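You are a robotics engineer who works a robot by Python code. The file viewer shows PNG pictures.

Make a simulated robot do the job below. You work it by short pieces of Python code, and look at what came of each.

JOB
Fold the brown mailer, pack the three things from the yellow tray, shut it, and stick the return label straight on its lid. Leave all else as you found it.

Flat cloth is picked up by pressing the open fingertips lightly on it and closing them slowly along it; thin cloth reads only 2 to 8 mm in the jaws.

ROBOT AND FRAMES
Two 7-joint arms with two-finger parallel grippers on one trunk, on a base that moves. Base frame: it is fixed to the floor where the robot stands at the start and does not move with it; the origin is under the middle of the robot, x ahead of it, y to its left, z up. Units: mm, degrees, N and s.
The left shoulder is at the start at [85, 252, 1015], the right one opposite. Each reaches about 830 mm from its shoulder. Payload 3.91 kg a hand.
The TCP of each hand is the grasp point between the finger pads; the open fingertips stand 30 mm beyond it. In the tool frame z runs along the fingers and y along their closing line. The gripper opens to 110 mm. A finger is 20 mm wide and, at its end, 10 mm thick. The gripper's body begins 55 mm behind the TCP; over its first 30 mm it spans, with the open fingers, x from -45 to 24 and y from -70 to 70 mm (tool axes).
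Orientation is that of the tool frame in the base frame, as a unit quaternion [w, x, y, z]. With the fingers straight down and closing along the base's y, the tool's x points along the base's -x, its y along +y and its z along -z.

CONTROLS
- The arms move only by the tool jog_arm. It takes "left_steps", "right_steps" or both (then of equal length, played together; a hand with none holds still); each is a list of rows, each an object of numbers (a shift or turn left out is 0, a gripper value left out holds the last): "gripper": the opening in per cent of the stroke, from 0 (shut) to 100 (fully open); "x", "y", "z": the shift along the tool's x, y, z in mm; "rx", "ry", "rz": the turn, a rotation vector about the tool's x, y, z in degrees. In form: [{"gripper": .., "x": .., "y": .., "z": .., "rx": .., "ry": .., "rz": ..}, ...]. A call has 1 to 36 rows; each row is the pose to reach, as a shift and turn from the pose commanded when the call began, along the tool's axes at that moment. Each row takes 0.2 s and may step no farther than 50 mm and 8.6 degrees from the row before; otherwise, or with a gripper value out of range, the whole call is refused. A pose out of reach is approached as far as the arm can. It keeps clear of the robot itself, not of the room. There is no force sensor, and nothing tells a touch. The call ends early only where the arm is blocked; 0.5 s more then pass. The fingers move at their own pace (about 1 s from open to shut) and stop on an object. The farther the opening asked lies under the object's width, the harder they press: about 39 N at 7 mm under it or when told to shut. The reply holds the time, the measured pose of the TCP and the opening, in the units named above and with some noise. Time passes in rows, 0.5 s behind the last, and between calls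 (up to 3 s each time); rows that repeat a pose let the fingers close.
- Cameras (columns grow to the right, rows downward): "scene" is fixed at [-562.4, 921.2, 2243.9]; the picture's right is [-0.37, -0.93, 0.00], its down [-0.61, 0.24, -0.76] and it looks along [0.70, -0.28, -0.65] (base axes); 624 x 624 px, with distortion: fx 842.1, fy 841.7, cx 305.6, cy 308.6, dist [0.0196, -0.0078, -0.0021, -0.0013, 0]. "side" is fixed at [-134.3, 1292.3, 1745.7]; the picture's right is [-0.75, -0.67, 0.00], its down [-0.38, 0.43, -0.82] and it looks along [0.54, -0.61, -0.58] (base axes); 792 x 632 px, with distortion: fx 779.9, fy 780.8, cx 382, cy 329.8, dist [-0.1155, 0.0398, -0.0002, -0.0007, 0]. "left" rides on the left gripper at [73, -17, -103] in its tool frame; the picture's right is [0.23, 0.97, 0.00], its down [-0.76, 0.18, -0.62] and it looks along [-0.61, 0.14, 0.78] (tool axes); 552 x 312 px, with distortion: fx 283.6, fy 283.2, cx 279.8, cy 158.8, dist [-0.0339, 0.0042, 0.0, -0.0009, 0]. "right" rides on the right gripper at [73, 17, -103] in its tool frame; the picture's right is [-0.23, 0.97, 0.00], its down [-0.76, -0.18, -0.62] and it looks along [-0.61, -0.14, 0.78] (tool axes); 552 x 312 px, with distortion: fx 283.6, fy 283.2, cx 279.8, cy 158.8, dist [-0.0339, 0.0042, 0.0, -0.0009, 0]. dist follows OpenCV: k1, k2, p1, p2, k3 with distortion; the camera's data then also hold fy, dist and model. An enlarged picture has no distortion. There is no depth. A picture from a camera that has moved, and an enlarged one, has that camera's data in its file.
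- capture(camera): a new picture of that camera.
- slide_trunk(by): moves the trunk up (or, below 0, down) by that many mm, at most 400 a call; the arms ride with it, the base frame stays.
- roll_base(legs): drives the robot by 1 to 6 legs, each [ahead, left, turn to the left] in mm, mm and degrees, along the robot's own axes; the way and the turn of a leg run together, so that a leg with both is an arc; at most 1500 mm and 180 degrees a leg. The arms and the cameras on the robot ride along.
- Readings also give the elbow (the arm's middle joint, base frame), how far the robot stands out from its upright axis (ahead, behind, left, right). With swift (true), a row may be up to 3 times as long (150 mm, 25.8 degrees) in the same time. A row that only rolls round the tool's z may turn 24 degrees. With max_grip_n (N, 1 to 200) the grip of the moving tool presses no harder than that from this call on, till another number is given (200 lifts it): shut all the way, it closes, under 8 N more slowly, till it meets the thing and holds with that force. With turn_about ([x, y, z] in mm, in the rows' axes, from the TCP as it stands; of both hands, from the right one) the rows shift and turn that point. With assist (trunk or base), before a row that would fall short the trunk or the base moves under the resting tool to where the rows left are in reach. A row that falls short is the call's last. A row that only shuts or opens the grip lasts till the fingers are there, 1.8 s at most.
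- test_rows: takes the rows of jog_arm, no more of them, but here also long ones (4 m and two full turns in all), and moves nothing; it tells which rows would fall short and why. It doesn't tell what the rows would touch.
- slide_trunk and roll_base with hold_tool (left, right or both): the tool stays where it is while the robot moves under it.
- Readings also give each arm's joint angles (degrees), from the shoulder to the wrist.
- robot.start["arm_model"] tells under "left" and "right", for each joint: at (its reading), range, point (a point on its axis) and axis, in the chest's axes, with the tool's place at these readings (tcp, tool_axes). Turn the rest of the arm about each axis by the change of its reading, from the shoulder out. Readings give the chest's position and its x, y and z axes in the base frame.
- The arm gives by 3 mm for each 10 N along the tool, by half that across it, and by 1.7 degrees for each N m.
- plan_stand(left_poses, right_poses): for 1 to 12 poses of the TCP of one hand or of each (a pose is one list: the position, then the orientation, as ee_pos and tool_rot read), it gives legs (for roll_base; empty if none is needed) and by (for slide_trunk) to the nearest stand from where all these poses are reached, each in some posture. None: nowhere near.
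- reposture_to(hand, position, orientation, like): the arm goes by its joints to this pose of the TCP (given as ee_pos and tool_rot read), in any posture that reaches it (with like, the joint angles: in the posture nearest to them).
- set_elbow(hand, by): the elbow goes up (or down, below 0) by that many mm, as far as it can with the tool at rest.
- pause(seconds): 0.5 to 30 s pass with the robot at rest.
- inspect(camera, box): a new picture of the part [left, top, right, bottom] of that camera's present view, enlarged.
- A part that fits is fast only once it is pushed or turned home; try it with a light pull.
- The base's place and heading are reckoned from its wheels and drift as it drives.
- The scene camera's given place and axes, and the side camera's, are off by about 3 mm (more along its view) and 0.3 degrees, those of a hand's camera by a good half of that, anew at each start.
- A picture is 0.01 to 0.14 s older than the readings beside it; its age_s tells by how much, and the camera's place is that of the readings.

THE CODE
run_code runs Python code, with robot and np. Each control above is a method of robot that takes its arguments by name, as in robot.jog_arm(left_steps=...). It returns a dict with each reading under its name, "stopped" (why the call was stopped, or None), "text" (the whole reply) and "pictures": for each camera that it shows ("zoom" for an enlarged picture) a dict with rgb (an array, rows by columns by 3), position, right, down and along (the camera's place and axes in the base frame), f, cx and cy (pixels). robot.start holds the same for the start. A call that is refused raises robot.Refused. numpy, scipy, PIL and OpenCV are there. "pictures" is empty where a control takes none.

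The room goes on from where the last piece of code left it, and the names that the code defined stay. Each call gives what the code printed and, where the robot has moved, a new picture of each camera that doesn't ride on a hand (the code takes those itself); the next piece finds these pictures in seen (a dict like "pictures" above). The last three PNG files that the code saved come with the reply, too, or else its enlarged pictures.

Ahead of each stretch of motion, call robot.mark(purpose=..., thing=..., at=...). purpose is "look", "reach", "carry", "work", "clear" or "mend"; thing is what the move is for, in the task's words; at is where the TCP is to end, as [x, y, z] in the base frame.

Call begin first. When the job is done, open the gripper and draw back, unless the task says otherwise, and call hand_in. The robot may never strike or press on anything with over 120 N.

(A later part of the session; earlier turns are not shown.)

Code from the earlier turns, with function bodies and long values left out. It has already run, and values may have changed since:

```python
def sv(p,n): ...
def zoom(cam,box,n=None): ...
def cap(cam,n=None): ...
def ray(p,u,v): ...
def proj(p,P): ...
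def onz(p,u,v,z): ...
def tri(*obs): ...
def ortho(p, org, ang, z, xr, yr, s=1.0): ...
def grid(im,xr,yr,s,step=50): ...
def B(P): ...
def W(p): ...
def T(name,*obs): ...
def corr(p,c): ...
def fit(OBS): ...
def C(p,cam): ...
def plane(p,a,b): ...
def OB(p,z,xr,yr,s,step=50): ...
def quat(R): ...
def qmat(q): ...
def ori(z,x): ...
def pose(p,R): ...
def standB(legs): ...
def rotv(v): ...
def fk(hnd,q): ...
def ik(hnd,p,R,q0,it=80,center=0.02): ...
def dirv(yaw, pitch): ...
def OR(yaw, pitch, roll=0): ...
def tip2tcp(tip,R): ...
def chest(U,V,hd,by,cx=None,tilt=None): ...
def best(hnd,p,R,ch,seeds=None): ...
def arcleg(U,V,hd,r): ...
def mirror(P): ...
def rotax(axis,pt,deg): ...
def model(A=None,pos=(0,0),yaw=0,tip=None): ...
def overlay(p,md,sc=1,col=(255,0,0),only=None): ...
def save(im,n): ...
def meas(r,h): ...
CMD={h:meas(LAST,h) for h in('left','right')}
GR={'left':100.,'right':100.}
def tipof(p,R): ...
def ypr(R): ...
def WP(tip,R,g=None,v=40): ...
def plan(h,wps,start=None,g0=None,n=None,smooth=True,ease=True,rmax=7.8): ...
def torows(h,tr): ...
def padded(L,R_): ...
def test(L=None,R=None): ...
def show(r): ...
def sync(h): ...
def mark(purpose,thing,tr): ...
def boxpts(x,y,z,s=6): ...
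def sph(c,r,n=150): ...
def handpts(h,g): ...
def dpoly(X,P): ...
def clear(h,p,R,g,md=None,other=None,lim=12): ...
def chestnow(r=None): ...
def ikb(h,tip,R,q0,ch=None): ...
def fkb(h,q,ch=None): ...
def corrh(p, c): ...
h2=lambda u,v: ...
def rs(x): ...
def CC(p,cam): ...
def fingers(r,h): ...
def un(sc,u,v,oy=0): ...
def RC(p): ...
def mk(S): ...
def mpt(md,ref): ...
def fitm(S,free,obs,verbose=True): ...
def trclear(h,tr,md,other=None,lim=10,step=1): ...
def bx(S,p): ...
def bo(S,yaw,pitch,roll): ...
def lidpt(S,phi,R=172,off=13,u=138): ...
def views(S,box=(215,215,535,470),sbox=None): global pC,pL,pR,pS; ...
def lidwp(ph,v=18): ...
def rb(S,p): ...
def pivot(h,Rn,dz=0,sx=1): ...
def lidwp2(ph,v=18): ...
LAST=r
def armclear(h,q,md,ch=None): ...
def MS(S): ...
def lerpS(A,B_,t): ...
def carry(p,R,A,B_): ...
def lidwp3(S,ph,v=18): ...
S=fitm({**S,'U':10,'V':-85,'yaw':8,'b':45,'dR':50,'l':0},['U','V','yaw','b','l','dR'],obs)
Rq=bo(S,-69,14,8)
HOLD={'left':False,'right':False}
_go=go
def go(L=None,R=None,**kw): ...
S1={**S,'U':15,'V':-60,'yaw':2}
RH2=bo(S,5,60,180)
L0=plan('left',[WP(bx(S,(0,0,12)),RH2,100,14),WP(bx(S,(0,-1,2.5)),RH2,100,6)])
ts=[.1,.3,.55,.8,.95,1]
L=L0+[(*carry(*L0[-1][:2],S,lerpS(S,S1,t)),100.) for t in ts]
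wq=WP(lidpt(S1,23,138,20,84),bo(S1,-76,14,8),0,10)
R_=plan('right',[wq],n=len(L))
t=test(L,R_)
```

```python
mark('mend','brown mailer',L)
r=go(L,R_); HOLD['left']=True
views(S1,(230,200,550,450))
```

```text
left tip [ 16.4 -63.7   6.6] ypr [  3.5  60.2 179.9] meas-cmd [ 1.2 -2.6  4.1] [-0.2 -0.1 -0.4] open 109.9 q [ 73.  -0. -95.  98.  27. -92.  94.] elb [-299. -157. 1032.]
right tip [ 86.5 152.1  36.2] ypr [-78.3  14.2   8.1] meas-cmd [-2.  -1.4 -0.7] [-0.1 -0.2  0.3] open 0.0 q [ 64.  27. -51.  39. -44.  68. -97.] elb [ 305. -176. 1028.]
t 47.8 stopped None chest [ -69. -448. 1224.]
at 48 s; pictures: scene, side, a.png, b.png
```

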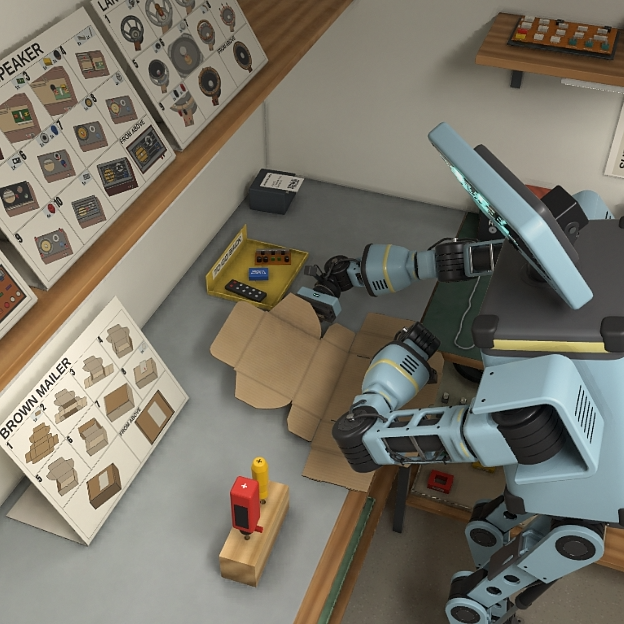

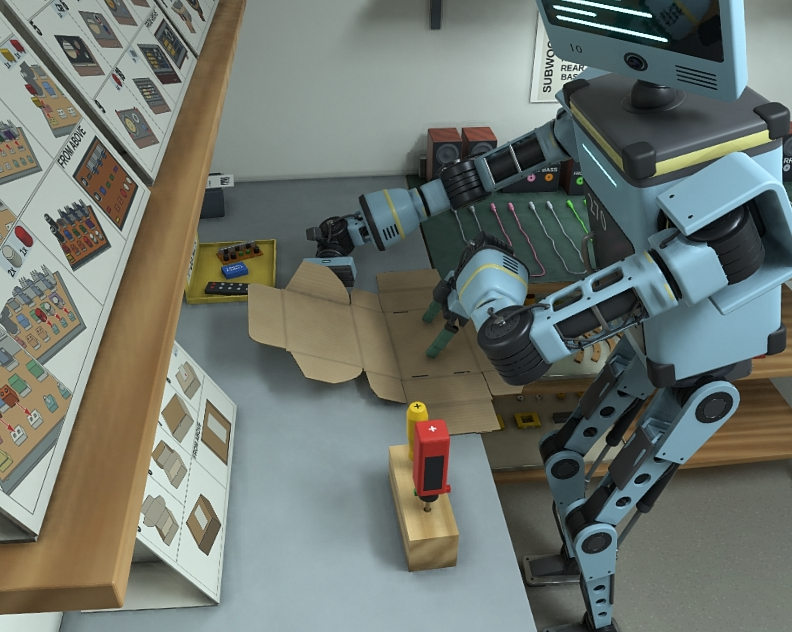

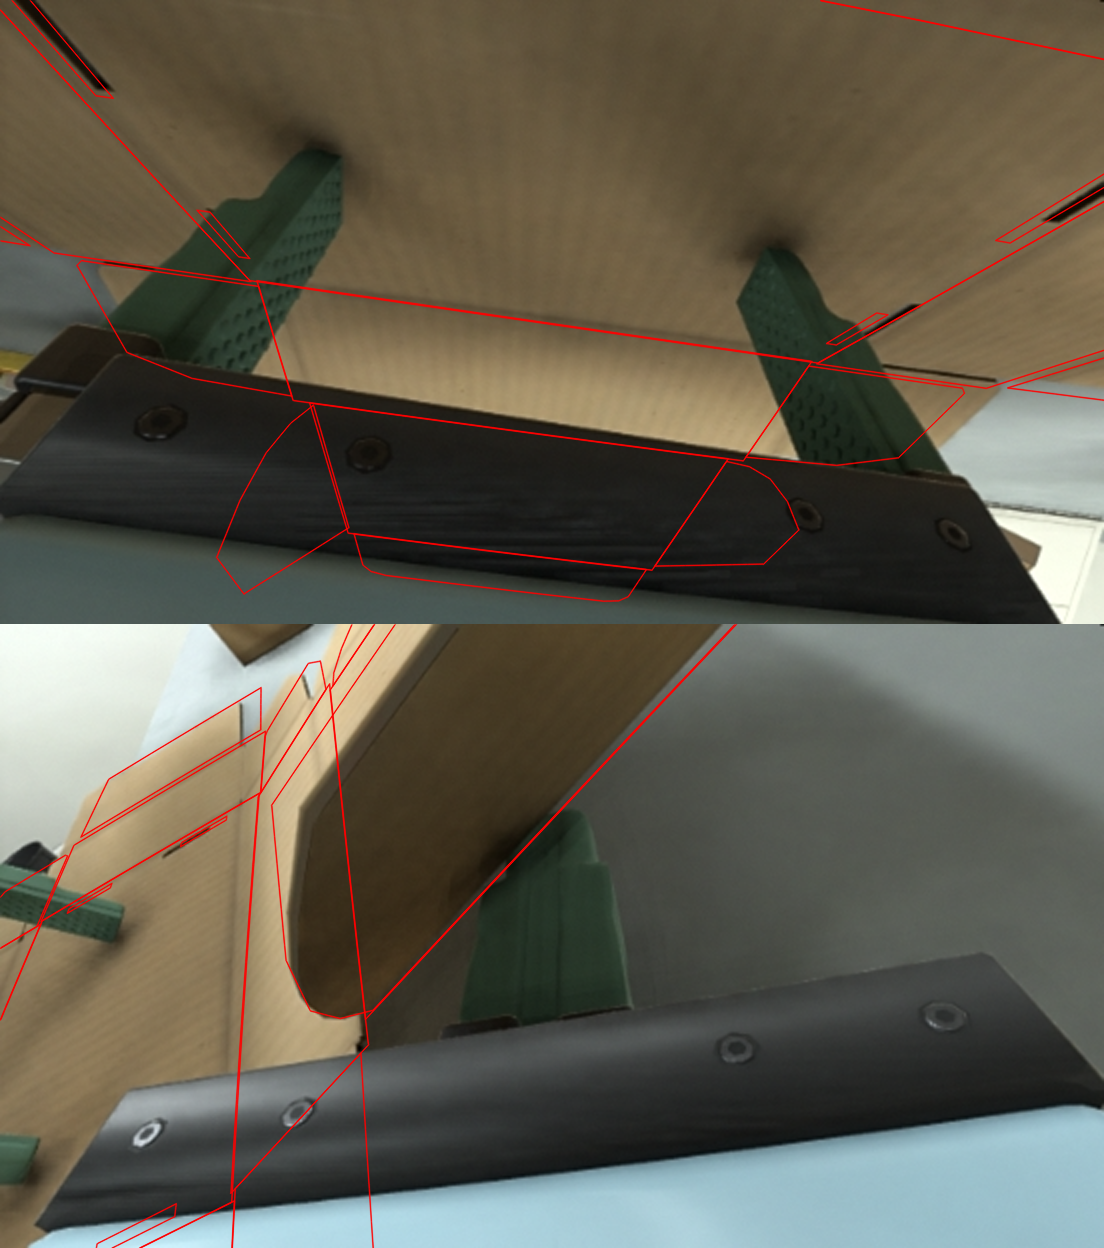

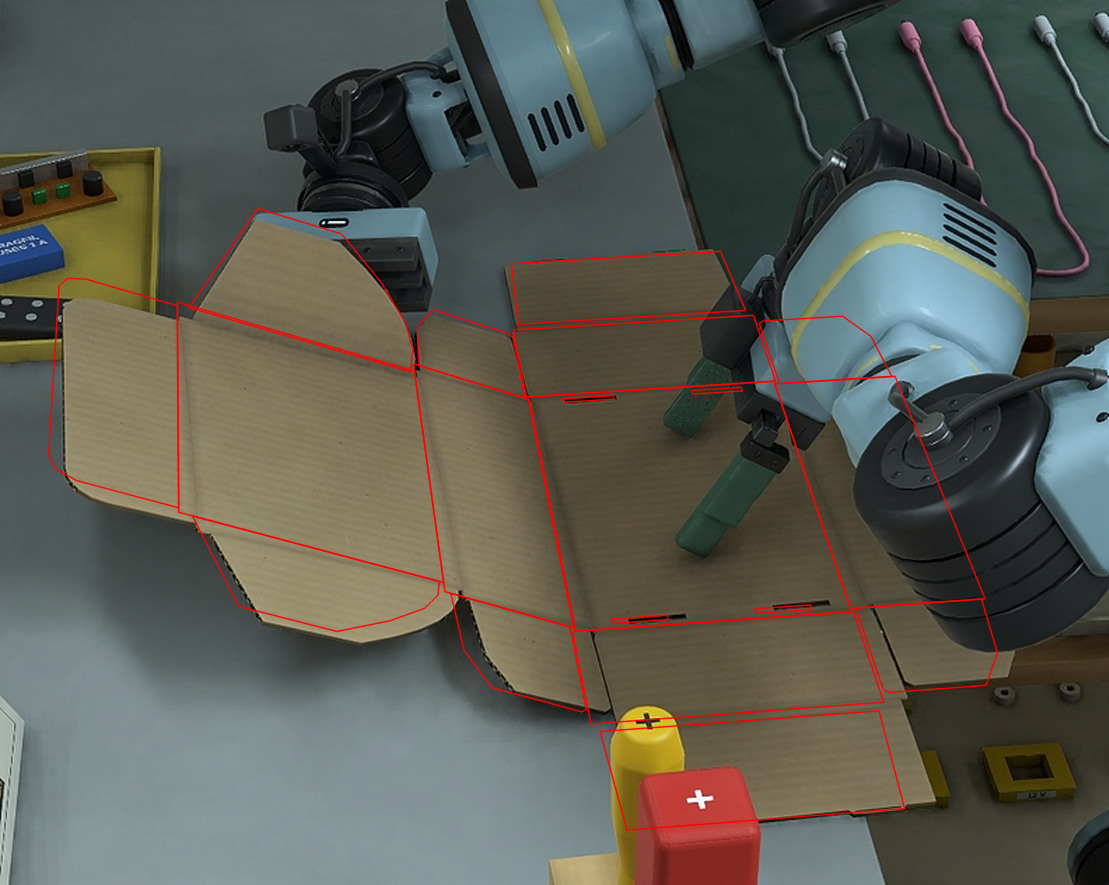

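```python
obs=[(pS,un(1.4,261,621),('dL',5)),(pS,un(1.4,360,641),('dL',4)),(pS,un(1.4,259,219),('dR',5)),(pS,un(1.4,196,527),('l',3)),(pS,un(1.4,506,267),('iR',2)),(pS,un(1.4,936,802),('iL',1)),
(pS,un(1.4,657,619),('sL40',(0,2))),(pS,un(1.4,801,605),('sL-40',(0,2))),(pS,un(1.4,589,400),('sR40',(0,2))),(pS,un(1.4,512,690),('ebL',3)),(pR,un(2,186,843,624),('sL40',(0,2))),(pR,un(2,302,808,624),('dR',4))]
S=fitm(S1,['U','V','yaw','b','l','dR'],obs)
def lidwp3(S,ph,v=14):
    k=[22,45,70,90,115,145,170]; f=lambda a:np.interp(ph,k,a)
    return WP(lidpt(S,ph,f([138,132,120,108,90,62,55]),f([19,15,13,13,13,13,13]),f([82,82,82,82,86,90,90])),bo(S,f([-73,-80,-90,-98,-106,-104,-100]),f([14,10,7,9,22,38,50]),f([8,5,0,0,0,0,0])),0,v)
CMD['right']=meas(LAST,'right')
RH3=bo(S,7,46,180); RH3=rotv(-np.radians(14)*CMD['left'][1][:,1]*np.sign(CMD['left'][1][0,1])*-1)@CMD['left'][1]; print(ypr(RH3))
L=plan('left',[pivot('left',RH3,0.0)],n=4); print(tipof(*L[-1][:2]))
phs=list(range(28,116,6))+[115]
R_=plan('right',[lidwp3(S,ph) for ph in phs]); t=test(L,R_)
if 'every row' in t['text'] and ypr(RH3)[1]<50:
    mark('work','back wall of the brown mailer',R_)
    r=go(L,R_)
    views({**S,'b':113,'l':4},(300,150,580,440),(270,200,490,500))
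```

```text
{'U': 15.8, 'V': -66.2, 'yaw': 4.1, 'tip': 0, 'b': 21.7, 'l': 1.2, 'dR': 53.4, 'dL': 0.3} [0.9 0.6 1.1 0.4 1.3 1.  0.7 0.4 2.2 2.3 2.6 0.3]
(np.float64(3.0000000000000124), np.float64(46.00000000000001), np.float64(180.0))
[ 15.01 -61.44   4.3 ]
every row is in reach
left tip [ 16.3 -64.   10.4] ypr [  3.2  45.7 179.9] meas-cmd [ 1.2 -2.7  6. ] [ 0.3 -0.1 -0.1] open 110.0 q [  73.   -1. -103.  100.   11.  -95.  102.] elb [-293. -161. 1028.]
right tip [ 97.3 -10.1  90.1] ypr [-109.7   22.    -0.2] meas-cmd [2.4 0.1 1.5] [ 0.2  0.1 -0.3] open 0.0 q [ 62.  45. -56.  76. -50.  82. -96.] elb [ 394. -227. 1050.]
t 51.2 stopped None chest [ -68. -447. 1224.]
at 51 s; pictures: scene, side, a.png, b.png, c.png
```

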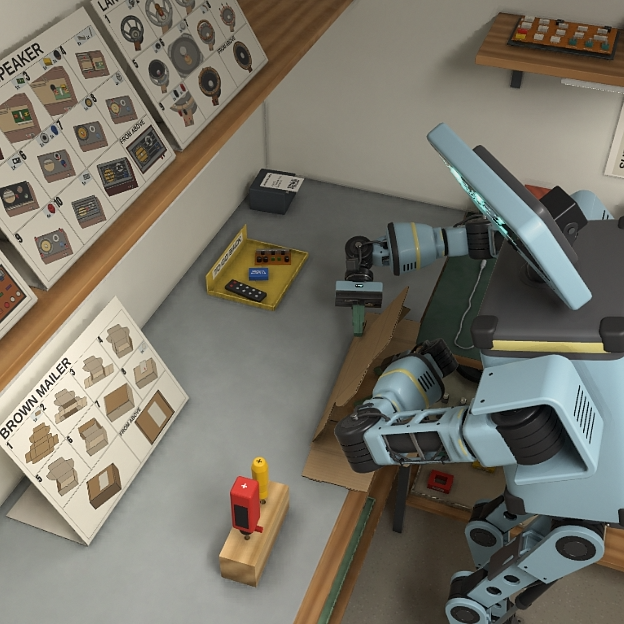

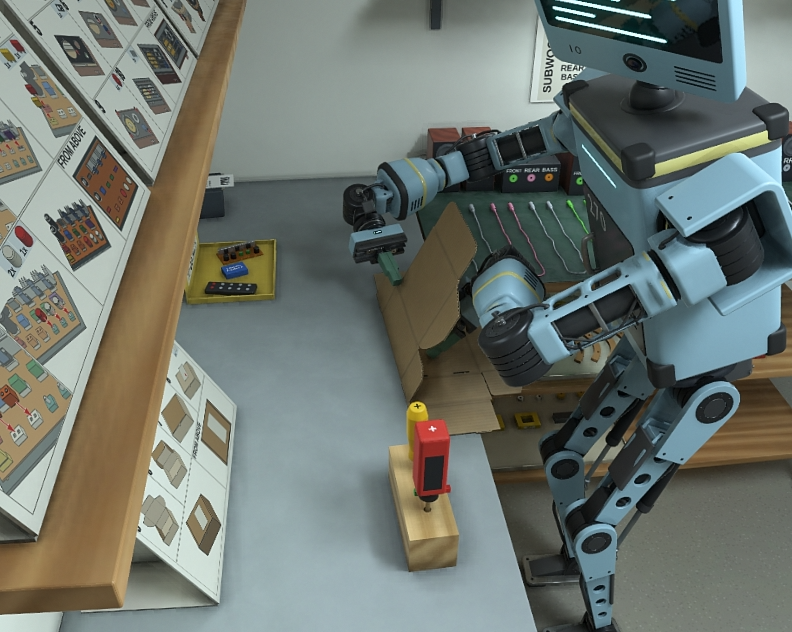

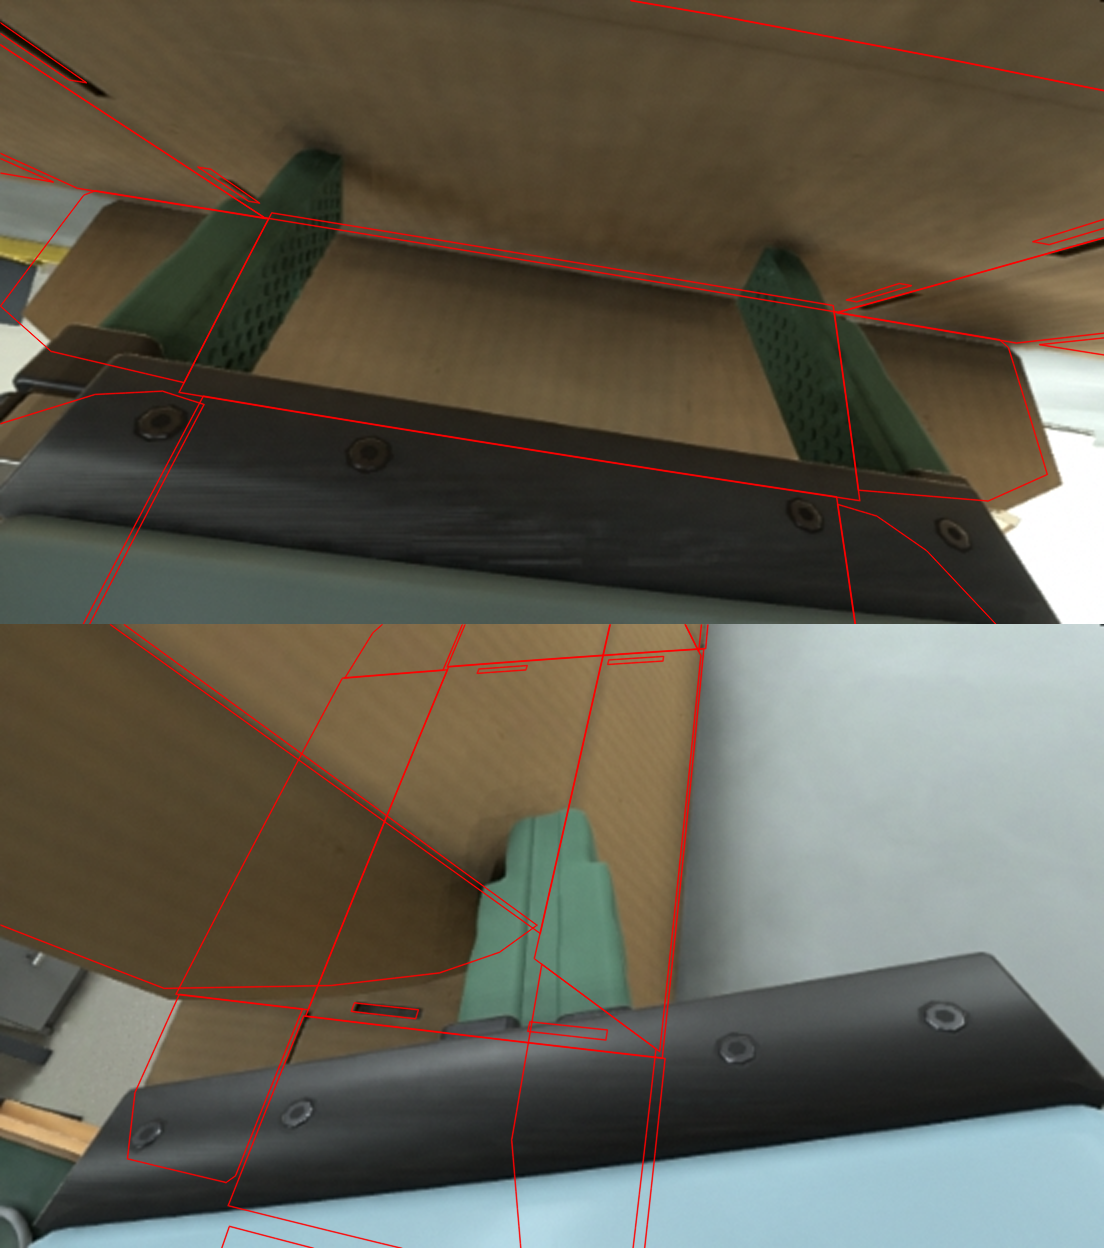

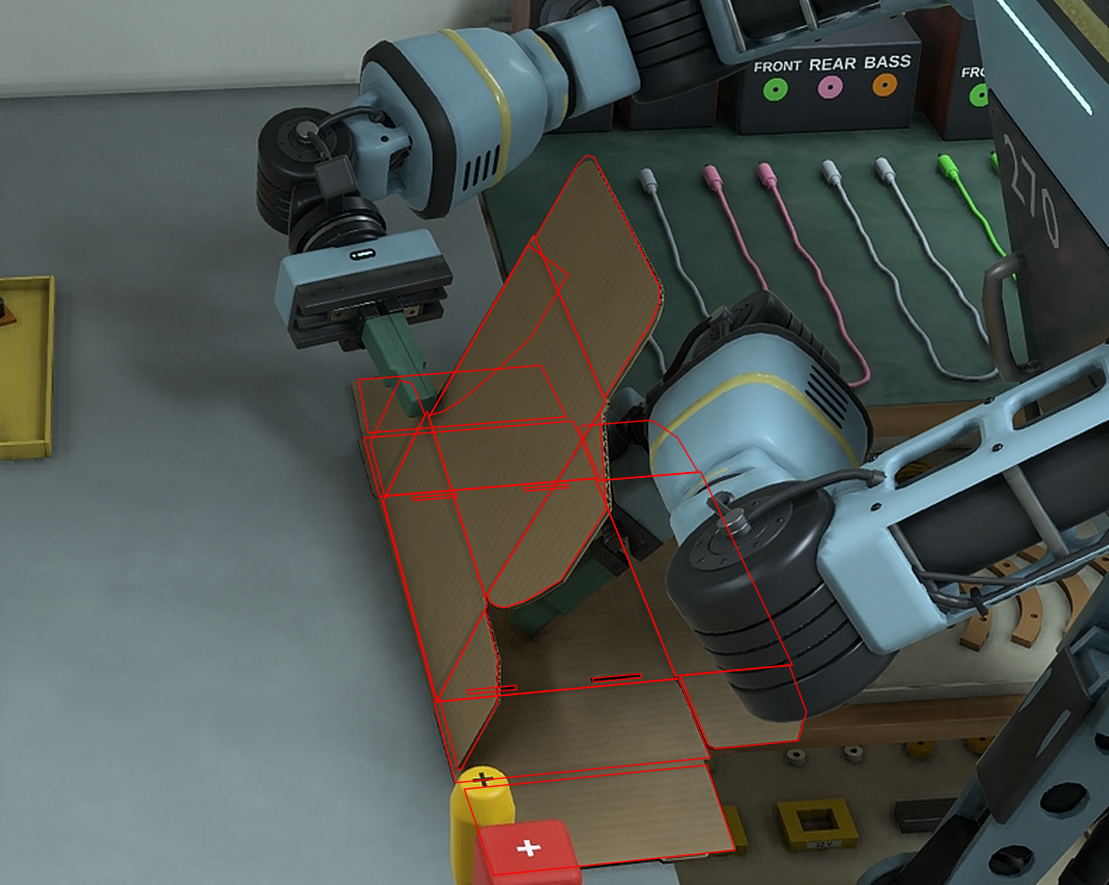

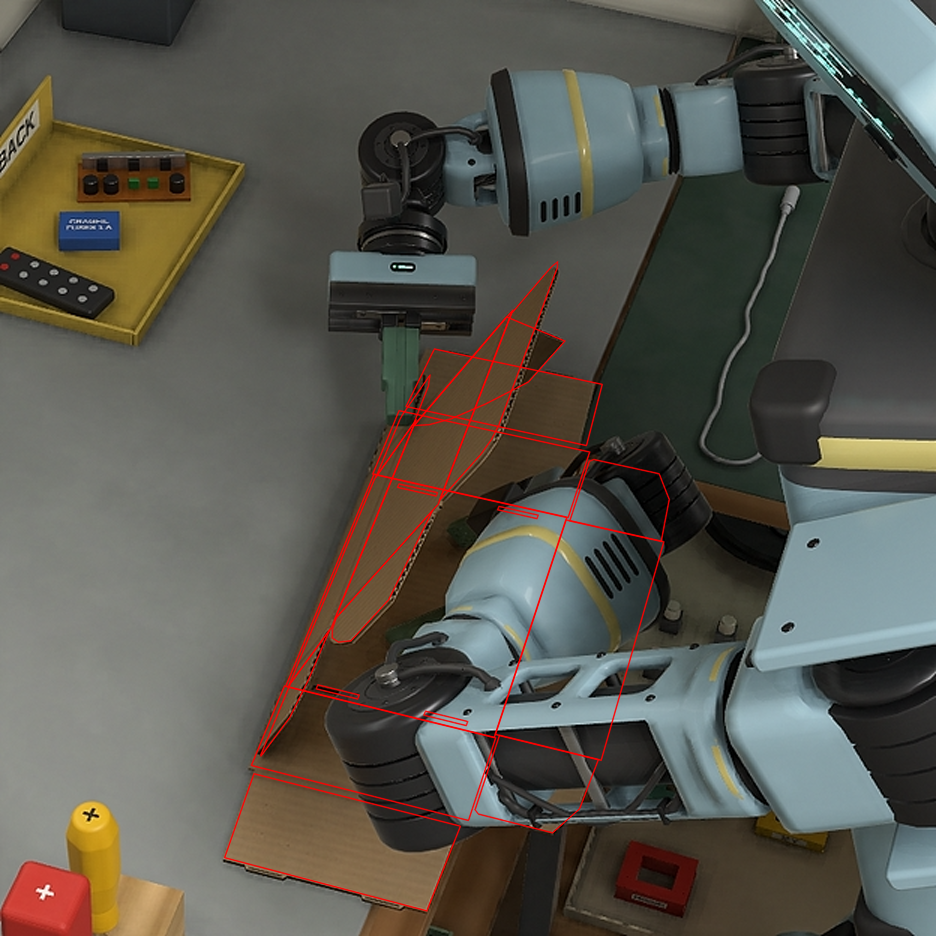

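```python
def lidwp4(S,ph,v=8):
    k=[115,125,145,170]; f=lambda a:np.interp(ph,k,a)
    return WP(lidpt(S,ph,f([90,70,61,56]),13,f([86,88,90,90])),bo(S,f([-106,-106,-104,-100]),f([22,28,38,50]),0),0,v)
R_=plan('right',[lidwp4(S,ph,9) for ph in(120,125,130,135,140,146)]); t=test(None,R_)
if 'every row' in t['text']:
    mark('work','back wall of the brown mailer',R_)
    r=go(None,R_)
    views({**S,'b':145,'l':-15},(300,150,580,440),(270,200,490,500))
```

```text
every row is in reach
left tip [ 16.3 -64.   10.5] ypr [  3.1  45.6 179.9] meas-cmd [ 1.2 -2.7  6. ] [ 0.4 -0.1 -0.1] open 110.0 q [  73.   -1. -103.  100.   11.  -95.  102.] elb [-293. -161. 1028.]
right tip [ 98.6 -24.1  52.9] ypr [-106.6   37.6   -1. ] meas-cmd [-1.2  2.5  6.3] [ 0.5  1.  -0.7] open 0.0 q [ 62.  50. -61.  88. -64.  71. -86.] elb [ 415. -237. 1064.]
t 52.7 stopped None chest [ -70. -447. 1223.]
at 53 s; pictures: scene, side, a.png, b.png, c.png
```

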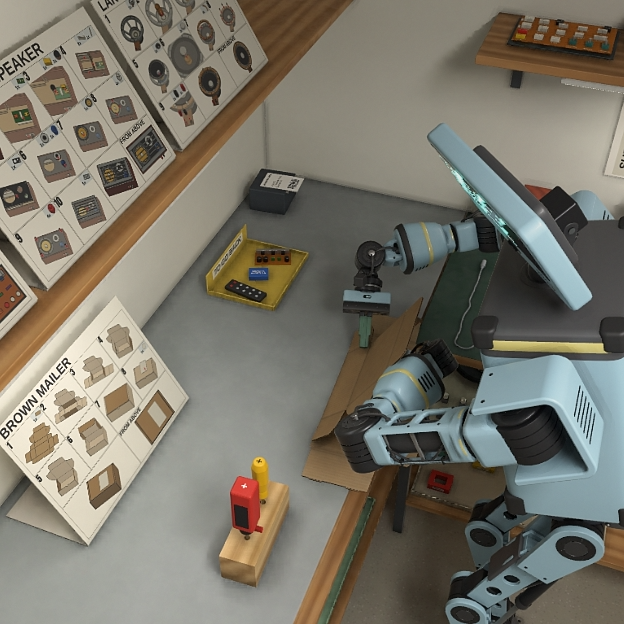

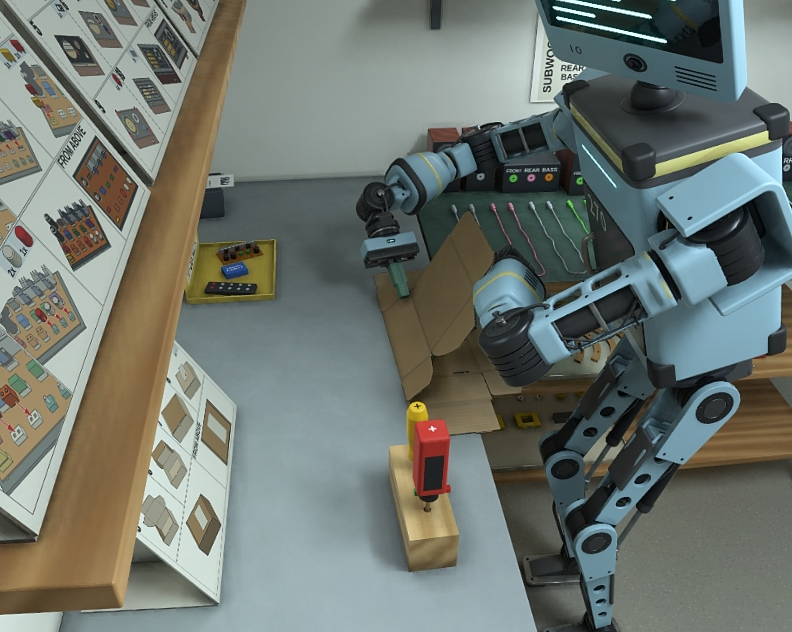

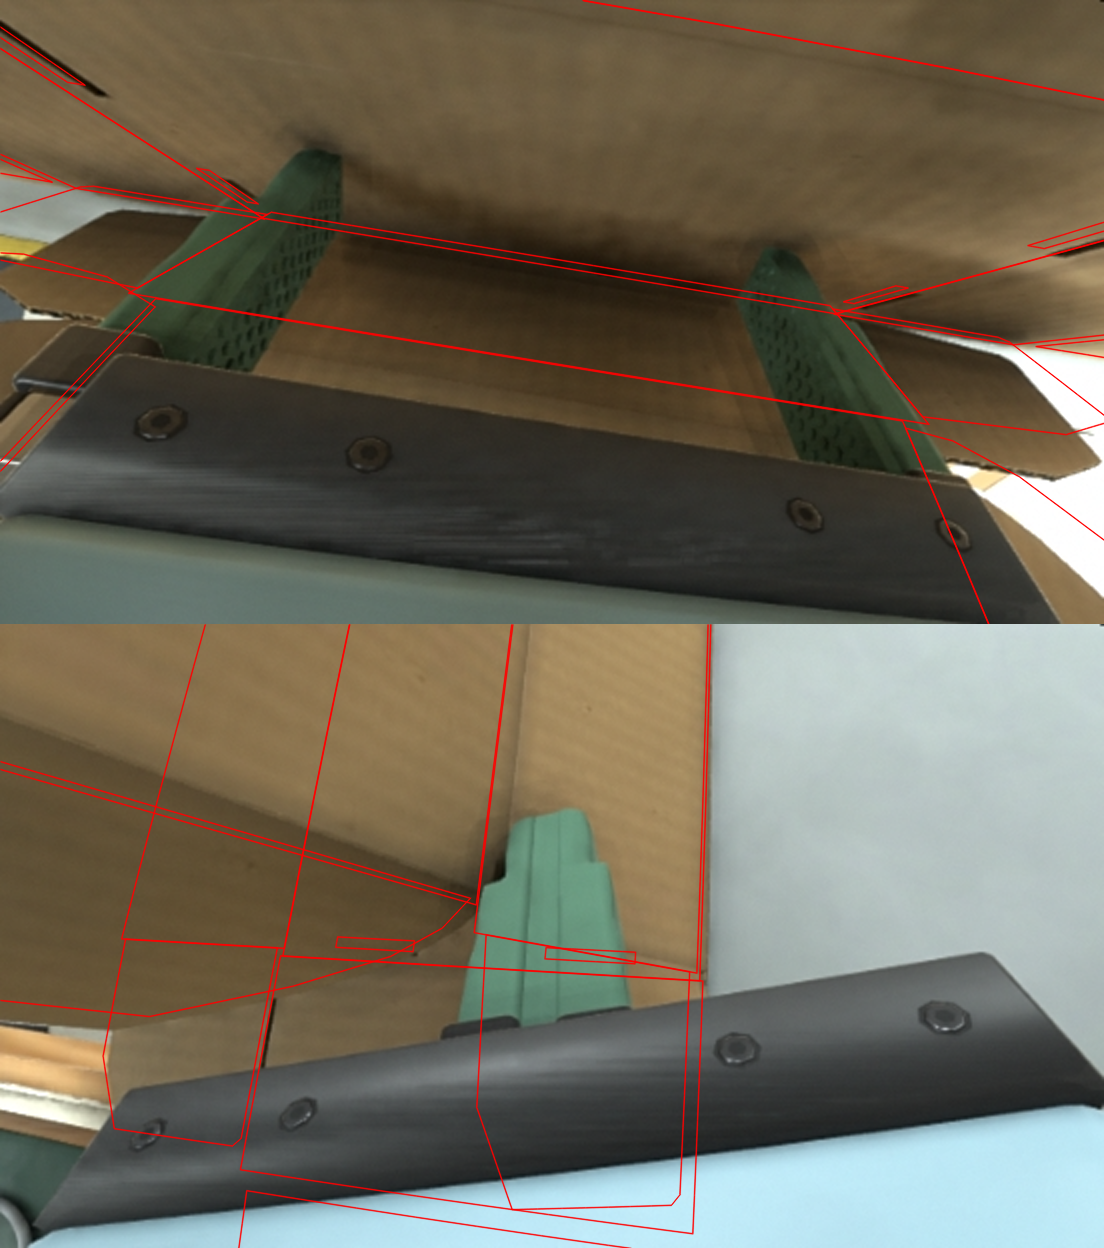

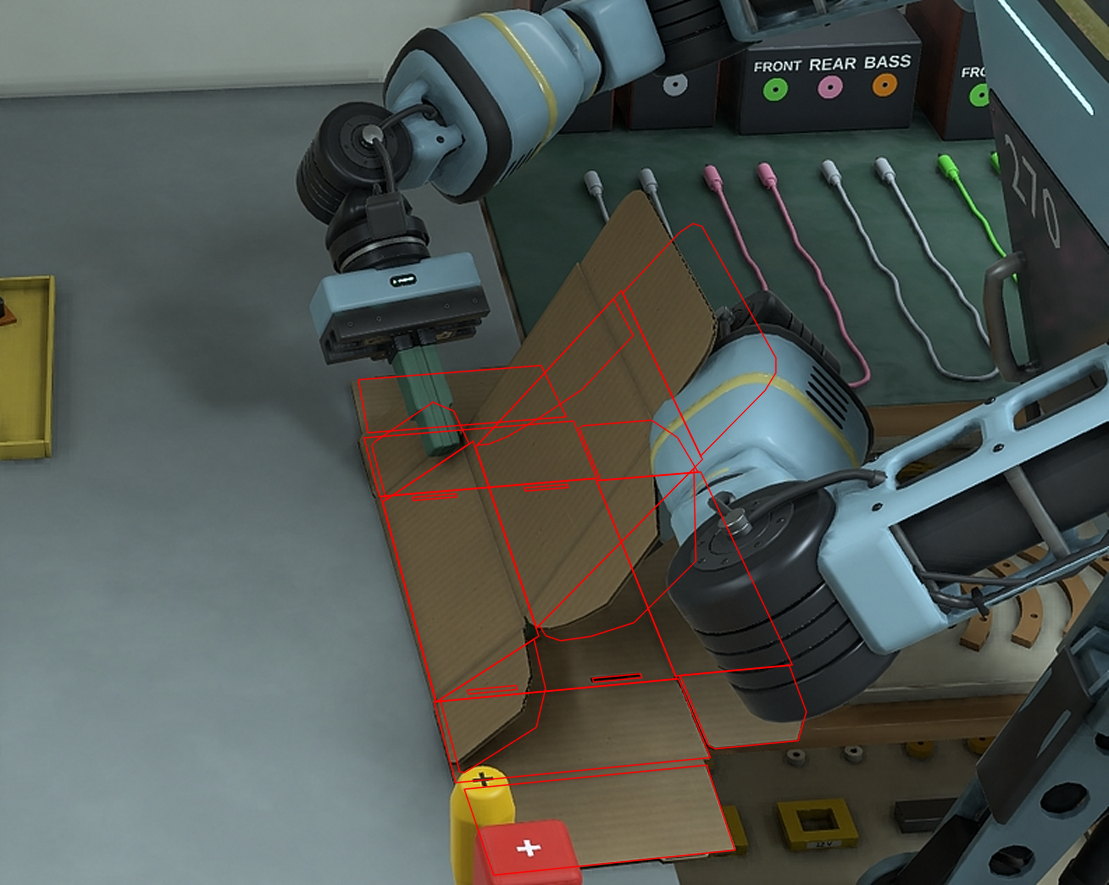

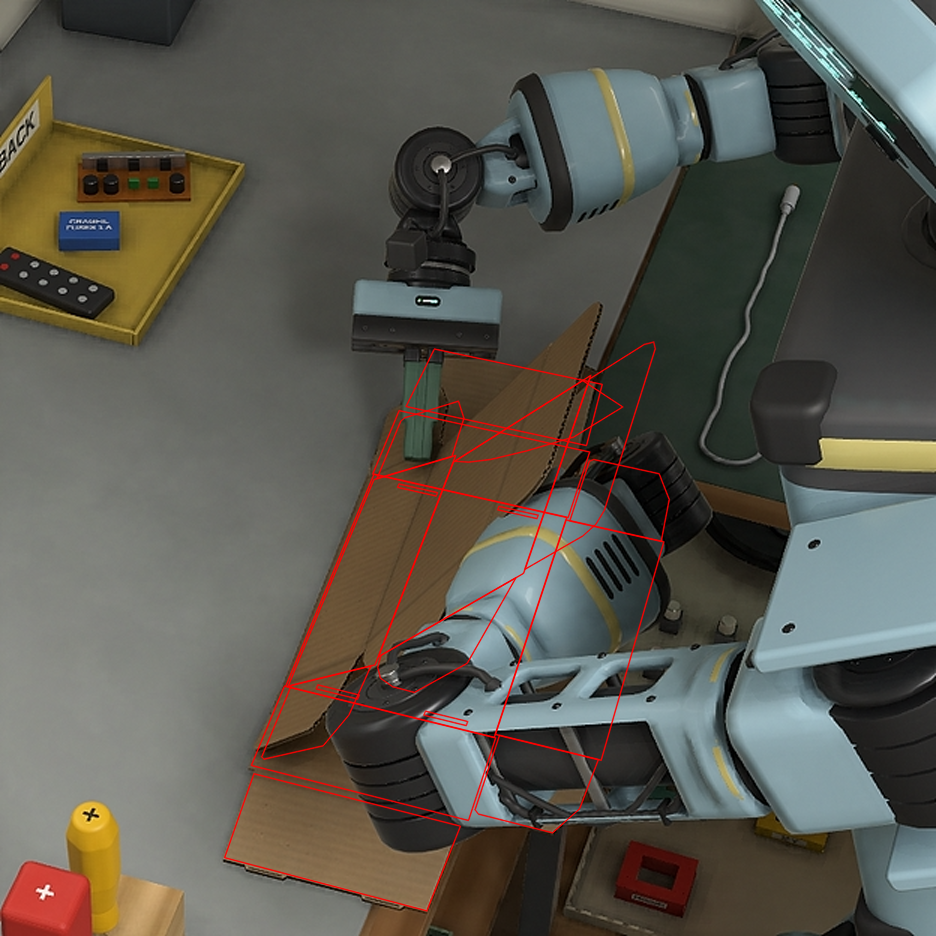

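```python
R_=plan('right',[lidwp4(S,130,12)]+[lidwp3(S,ph,22) for ph in(112,95,80,65,50)]); t=test(None,R_)
if 'every row' in t['text']:
    mark('clear','back wall of the brown mailer',R_)
    r=go(None,R_)
    views({**S,'b':65,'l':-3},(280,150,560,440),(240,200,470,500))
```

```text
every row is in reach
left tip [ 16.5 -64.2  10.3] ypr [  3.3  46.  179.9] meas-cmd [ 1.4 -2.7  6. ] [ 0.  -0.1 -0.3] open 110.0 q [  73.   -1. -103.  100.   12.  -95.  102.] elb [-293. -161. 1028.]
right tip [ 83.1 109.4  93.2] ypr [-85.6   9.2   3.8] meas-cmd [ 0.7 -0.6  1.7] [ 0.2  0.2 -0.5] open 0.0 q [ 61.  34. -50.  56. -41.  71. -96.] elb [ 347. -202. 1032.]
t 55.2 stopped None chest [ -69. -448. 1225.]
at 55 s; pictures: scene, side, a.png, b.png, c.png
```

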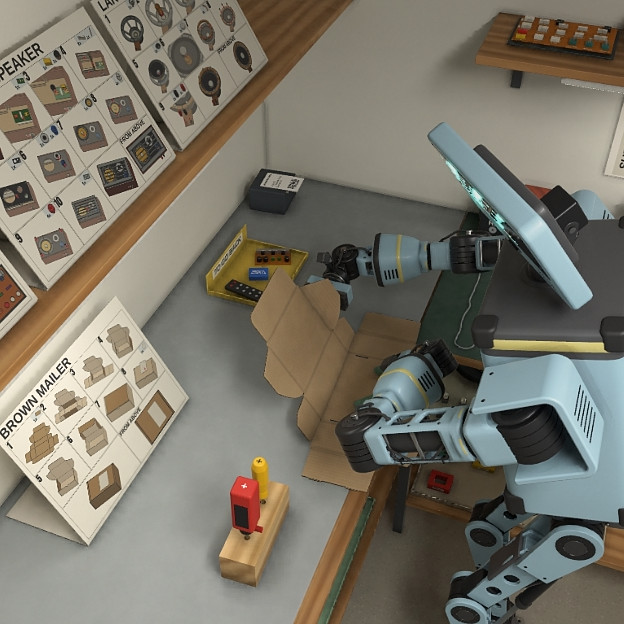

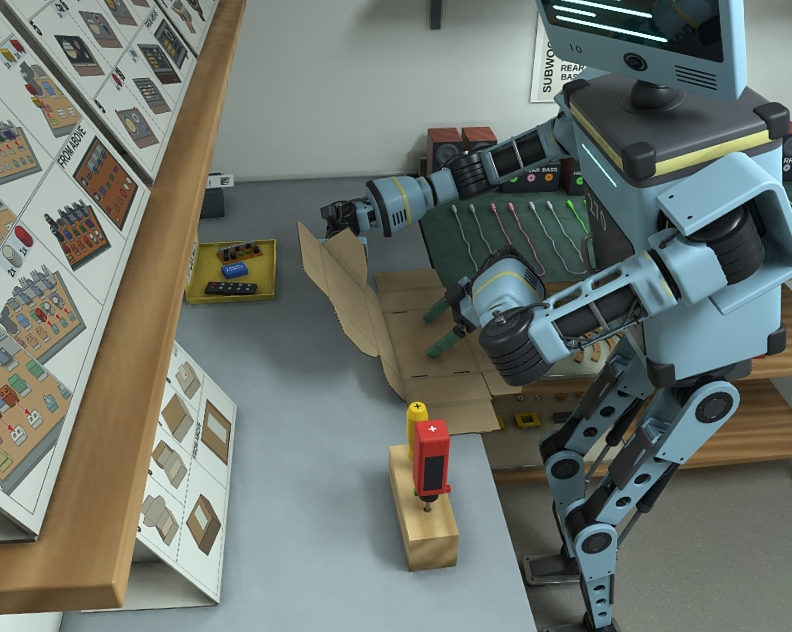

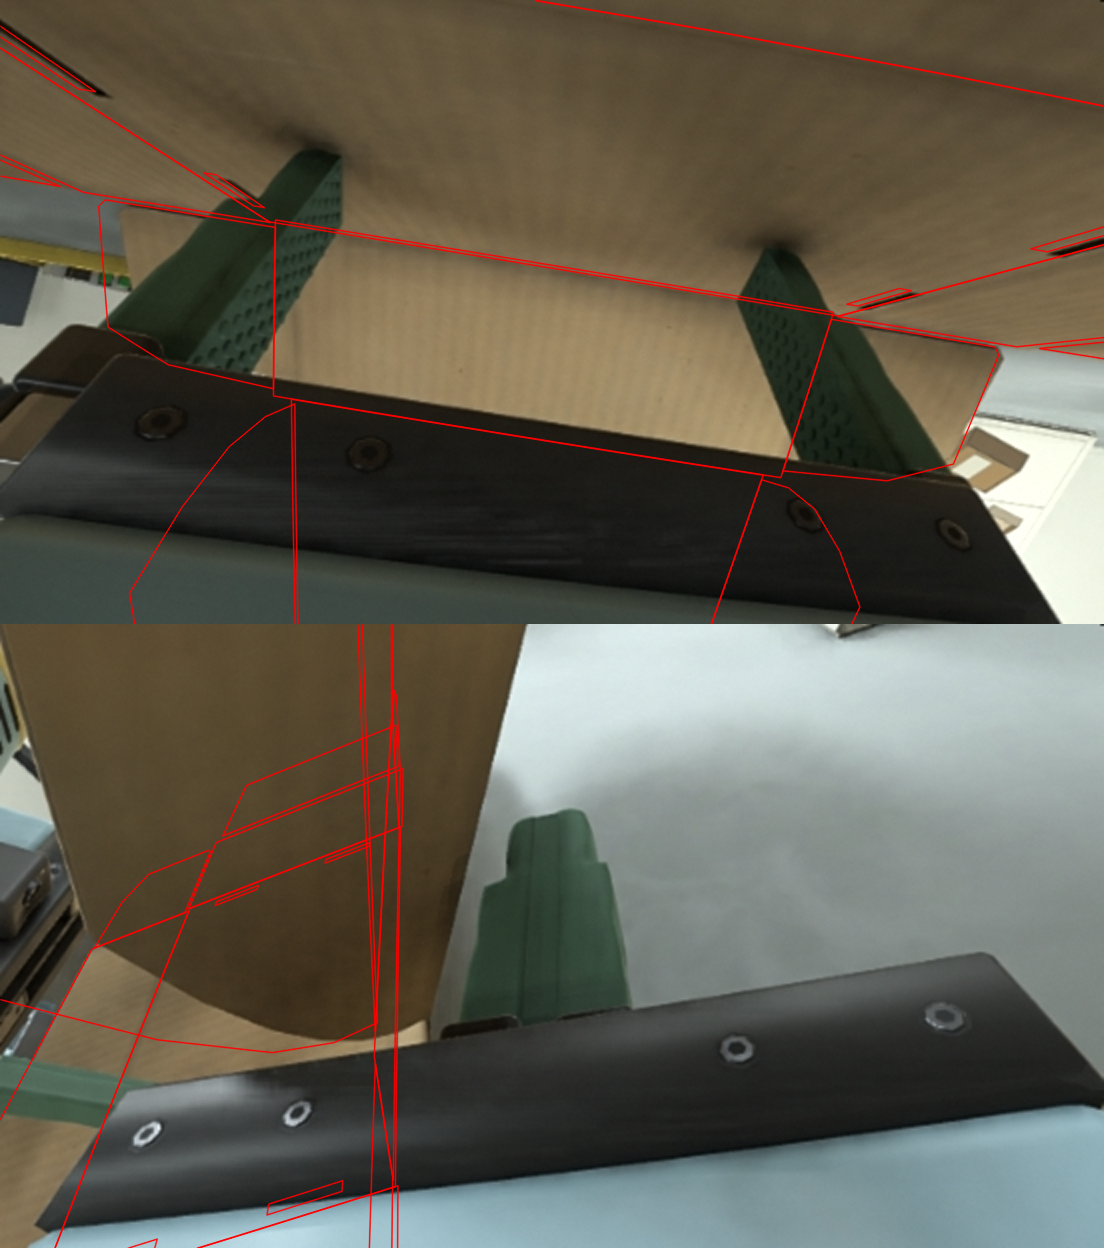

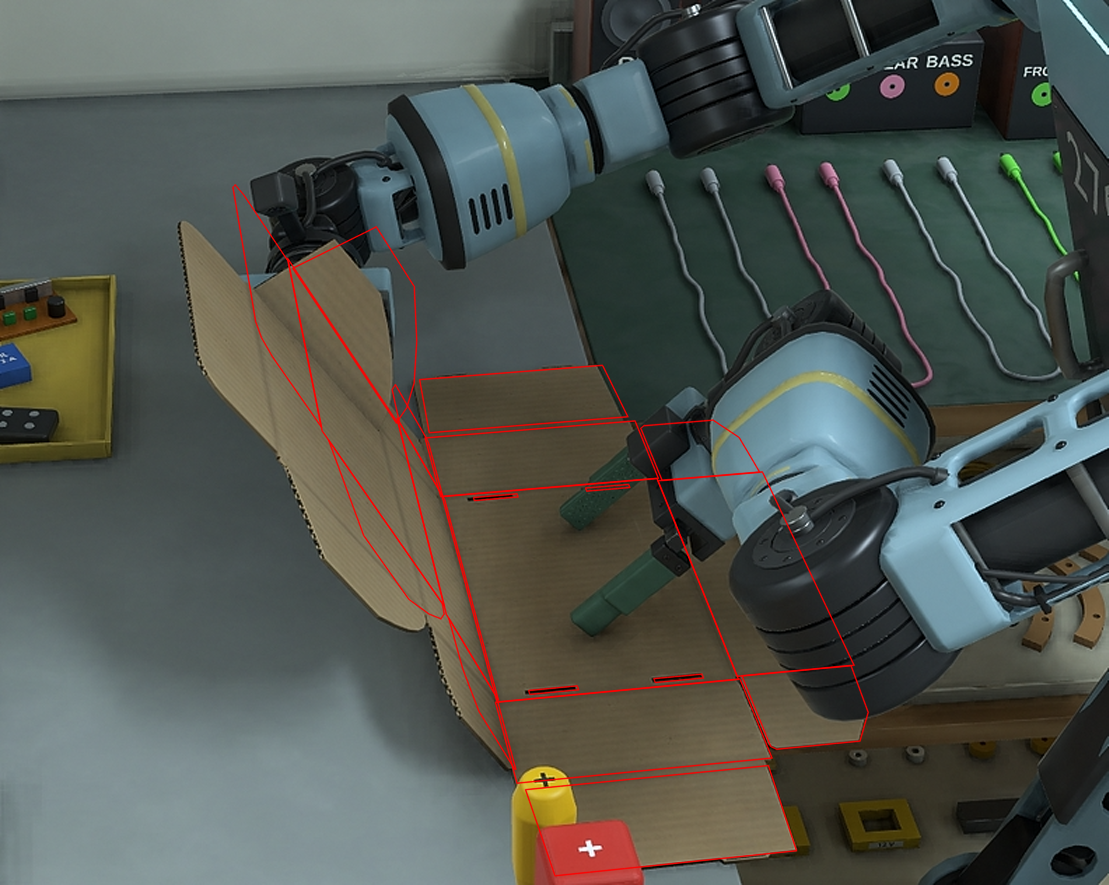

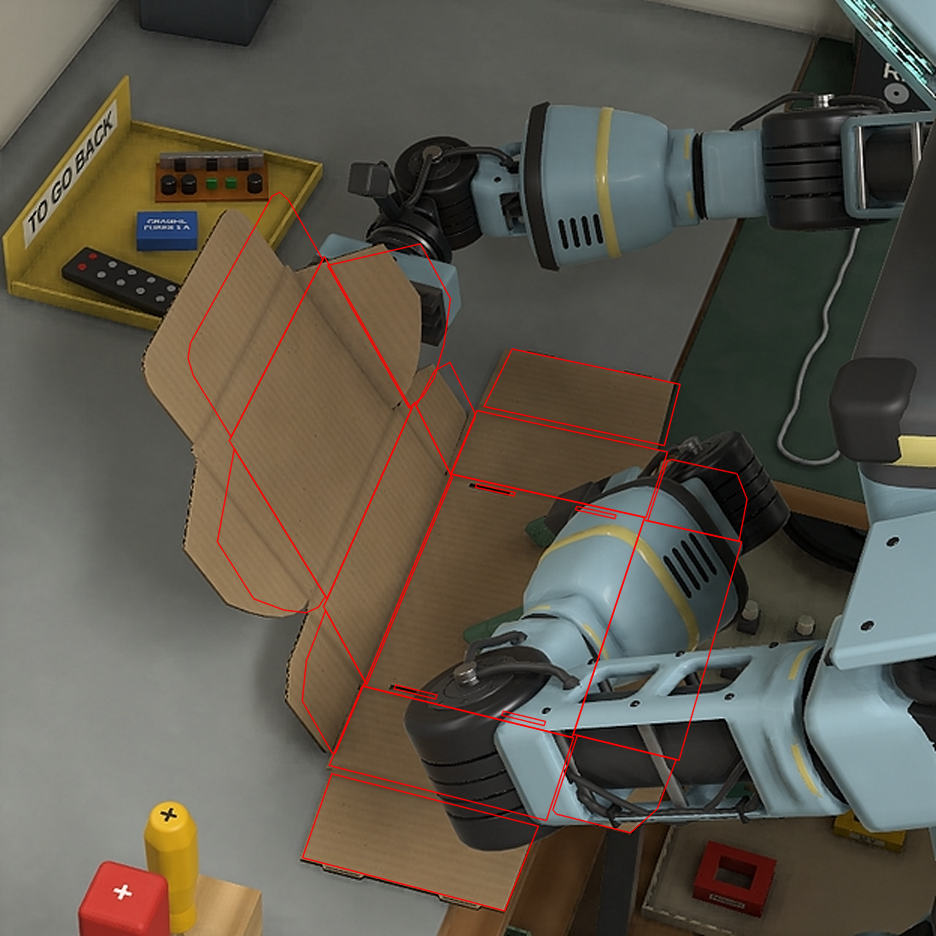

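```python
obs=[(pS,un(1.4,322,560),('dL',5)),(pS,un(1.4,377,615),('dL',4)),(pS,un(1.4,333,240),('dR',5)),(pS,un(1.4,381,294),('dR',4)),(pS,un(1.4,274,450),('l',3)),(pS,un(1.4,459,718),('ebL',3)),
(pC,un(1.5,384,244),('dR',5)),(pC,un(1.5,183,549),('dL',5)),(pC,un(1.5,225,604),('dL',4)),(pC,un(1.5,192,444),('l',3)),(pC,un(1.5,287,705),('ebL',3)),(pR,un(2,88,939,624),('dR',4))]
S=fitm({**S,'b':54,'l':0},['b','l','dR'],obs)
def earpt(wall,side,phi,al,s=52,r=42,off=12):
    # wall +1 back, -1 front; side +1 right, -1 left ; box frame
    f,a_=np.radians(phi),np.radians(al)
    rh=np.array([0,wall*np.cos(f),np.sin(f)]); nh=np.array([0,-wall*np.sin(f),np.cos(f)]); uh=np.array([side,0,0.])
    return np.array([side*113,wall*77,1.5])+r*rh+s*(np.cos(a_)*uh+np.sin(a_)*nh)+off*(np.sin(a_)*uh-np.cos(a_)*nh)
CMD['right']=meas(LAST,'right')
als=[0,20,40,60,80,100,115,130]; phe=[55,60,60,58,55,52,50,48]
pre=[WP(rb(S,(135,165,72)),bo(S,-84,14,0),0,25),WP(rb(S,(172,135,34)),bo(S,-85,22,0),0,25)]
arc=[WP(rb(S,earpt(1,1,p_,a_,52,42,13+5*(a_==0))),bo(S,np.interp(a_,[0,130],[-86,-78]),22,0),0,14) for a_,p_ in zip(als,phe)]
R_=plan('right',pre+arc); t=test([(*CMD['left'],100)],R_)
Hs=CMD['left']+(100,)
for w,a_,p_ in zip(pre+arc,[0,0]+als,[54,54]+phe): print(a_,tipof(*w[:2]).round(),clear('right',w[0],w[1],0,mk({**S,'b':p_,'ebR':a_}),Hs,8))
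```

```text
{'U': 15.8, 'V': -66.2, 'yaw': 4.1, 'tip': 0, 'b': 54.9, 'l': 0.3, 'dR': 52.7, 'dL': 0.3} [0.6 1.2 1.1 0.9 4.5 2.6 0.6 0.8 1.9 3.3 2.7 1.6]
every row is in reach
0 [136. 107.  72.] {}
0 [175.  80.  34.] {}
0 [169.  60.  26.] {'fing-ebR': 0}
20 [172.  38.  41.] {'fing-ebR': 0}
40 [168.  22.  50.] {'fing-ebR': 1}
60 [158.  10.  58.] {'fing-ebR': 1}
80 [143.   3.  64.] {'fing-ebR': 4}
100 [125.   2.  68.] {}
115 [111.   4.  67.] {}
130 [97.  8. 65.] {}
at 55 s; pictures: scene, side
```

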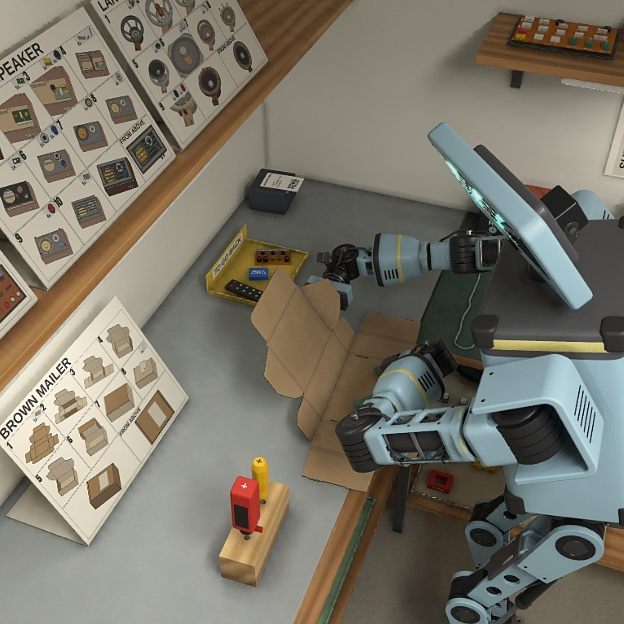

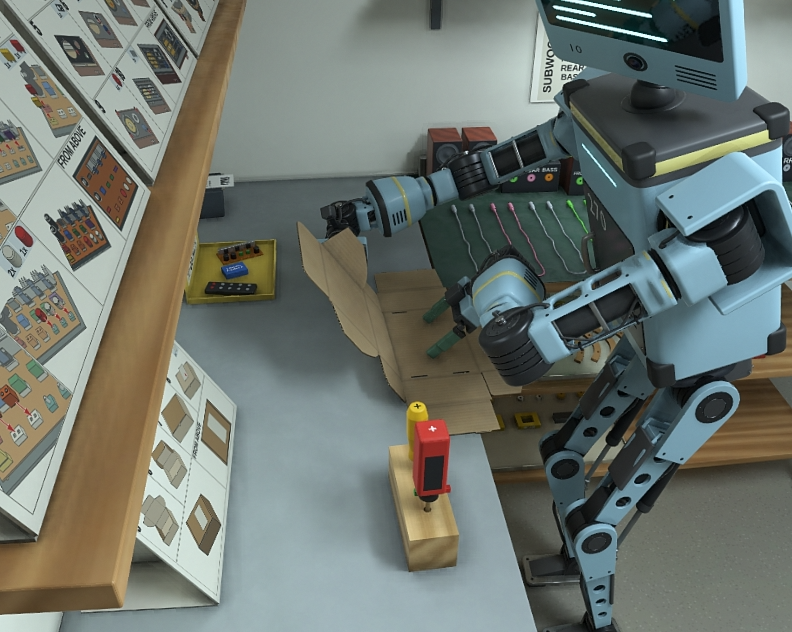

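```python
def supp(n,R): return 1.5+8.5*(abs(R[:,0]@n)+abs(R[:,1]@n))
def earwp(S,wall,side,phi,al,Rbox,s=52,r=42,extra=0,v=14,h='right'):
    P0=earpt(wall,side,phi,al,s,r,0); n=earpt(wall,side,phi,al,s,r,1)-P0
    tip=P0+n*(supp(n,Rbox)+extra); Rb=rotv(np.array([0,0,np.radians(S['yaw'])]))@Rbox
    return WP((rb if h=='right' else bx)(S,tip),Rb,0,v)
arc=[earwp(S,1,1,p_,a_,OR(np.interp(a_,[0,130],[-86,-78]),22,0),extra=9*(a_==0)) for a_,p_ in zip(als,phe)]
R_=plan('right',pre+arc); t=test([(*CMD['left'],100)],R_)
for w,a_,p_ in zip(arc,als,phe): print(a_,tipof(*w[:2]).round(),clear('right',w[0],w[1],0,mk({**S,'b':p_,'ebR':a_}),Hs,8))
if 'every row' in t['text']:
    mark('work','back right ear of the brown mailer',R_)
    r=go(None,R_)
    views({**S,'b':50,'ebR':130},(280,170,520,420),(260,220,450,480))
```

```text
every row is in reach
0 [169.  63.  23.] {'fing-ebR': 1}
20 [172.  38.  41.] {'fing-ebR': 0}
40 [168.  21.  50.] {'fing-ebR': 0}
60 [156.   9.  58.] {'fing-ebR': 1}
80 [138.   2.  64.] {'fing-ebR': 0}
100 [116.   2.  67.] {'fing-ebR': 0}
115 [102.   6.  65.] {'fing-ebR': 0}
130 [91. 12. 61.] {'fing-ebR': 0}
left tip [ 16.5 -64.1  10.4] ypr [  3.3  45.8 179.9] meas-cmd [ 1.4 -2.7  6. ] [ 0.2 -0.1 -0.2] open 110.0 q [  73.   -1. -103.  100.   11.  -95.  102.] elb [-294. -162. 1027.]
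right tip [92.4 12.8 60.6] ypr [-82.5  22.   -0. ] meas-cmd [ 1.9  1.2 -0.9] [0.  0.  0.4] open 0.0 q [ 50.  53. -54.  90. -50.  49. -87.] elb [ 431. -281. 1043.]
t 59.2 stopped None chest [ -68. -447. 1225.]
at 59 s; pictures: scene, side, a.png, b.png, c.png
```

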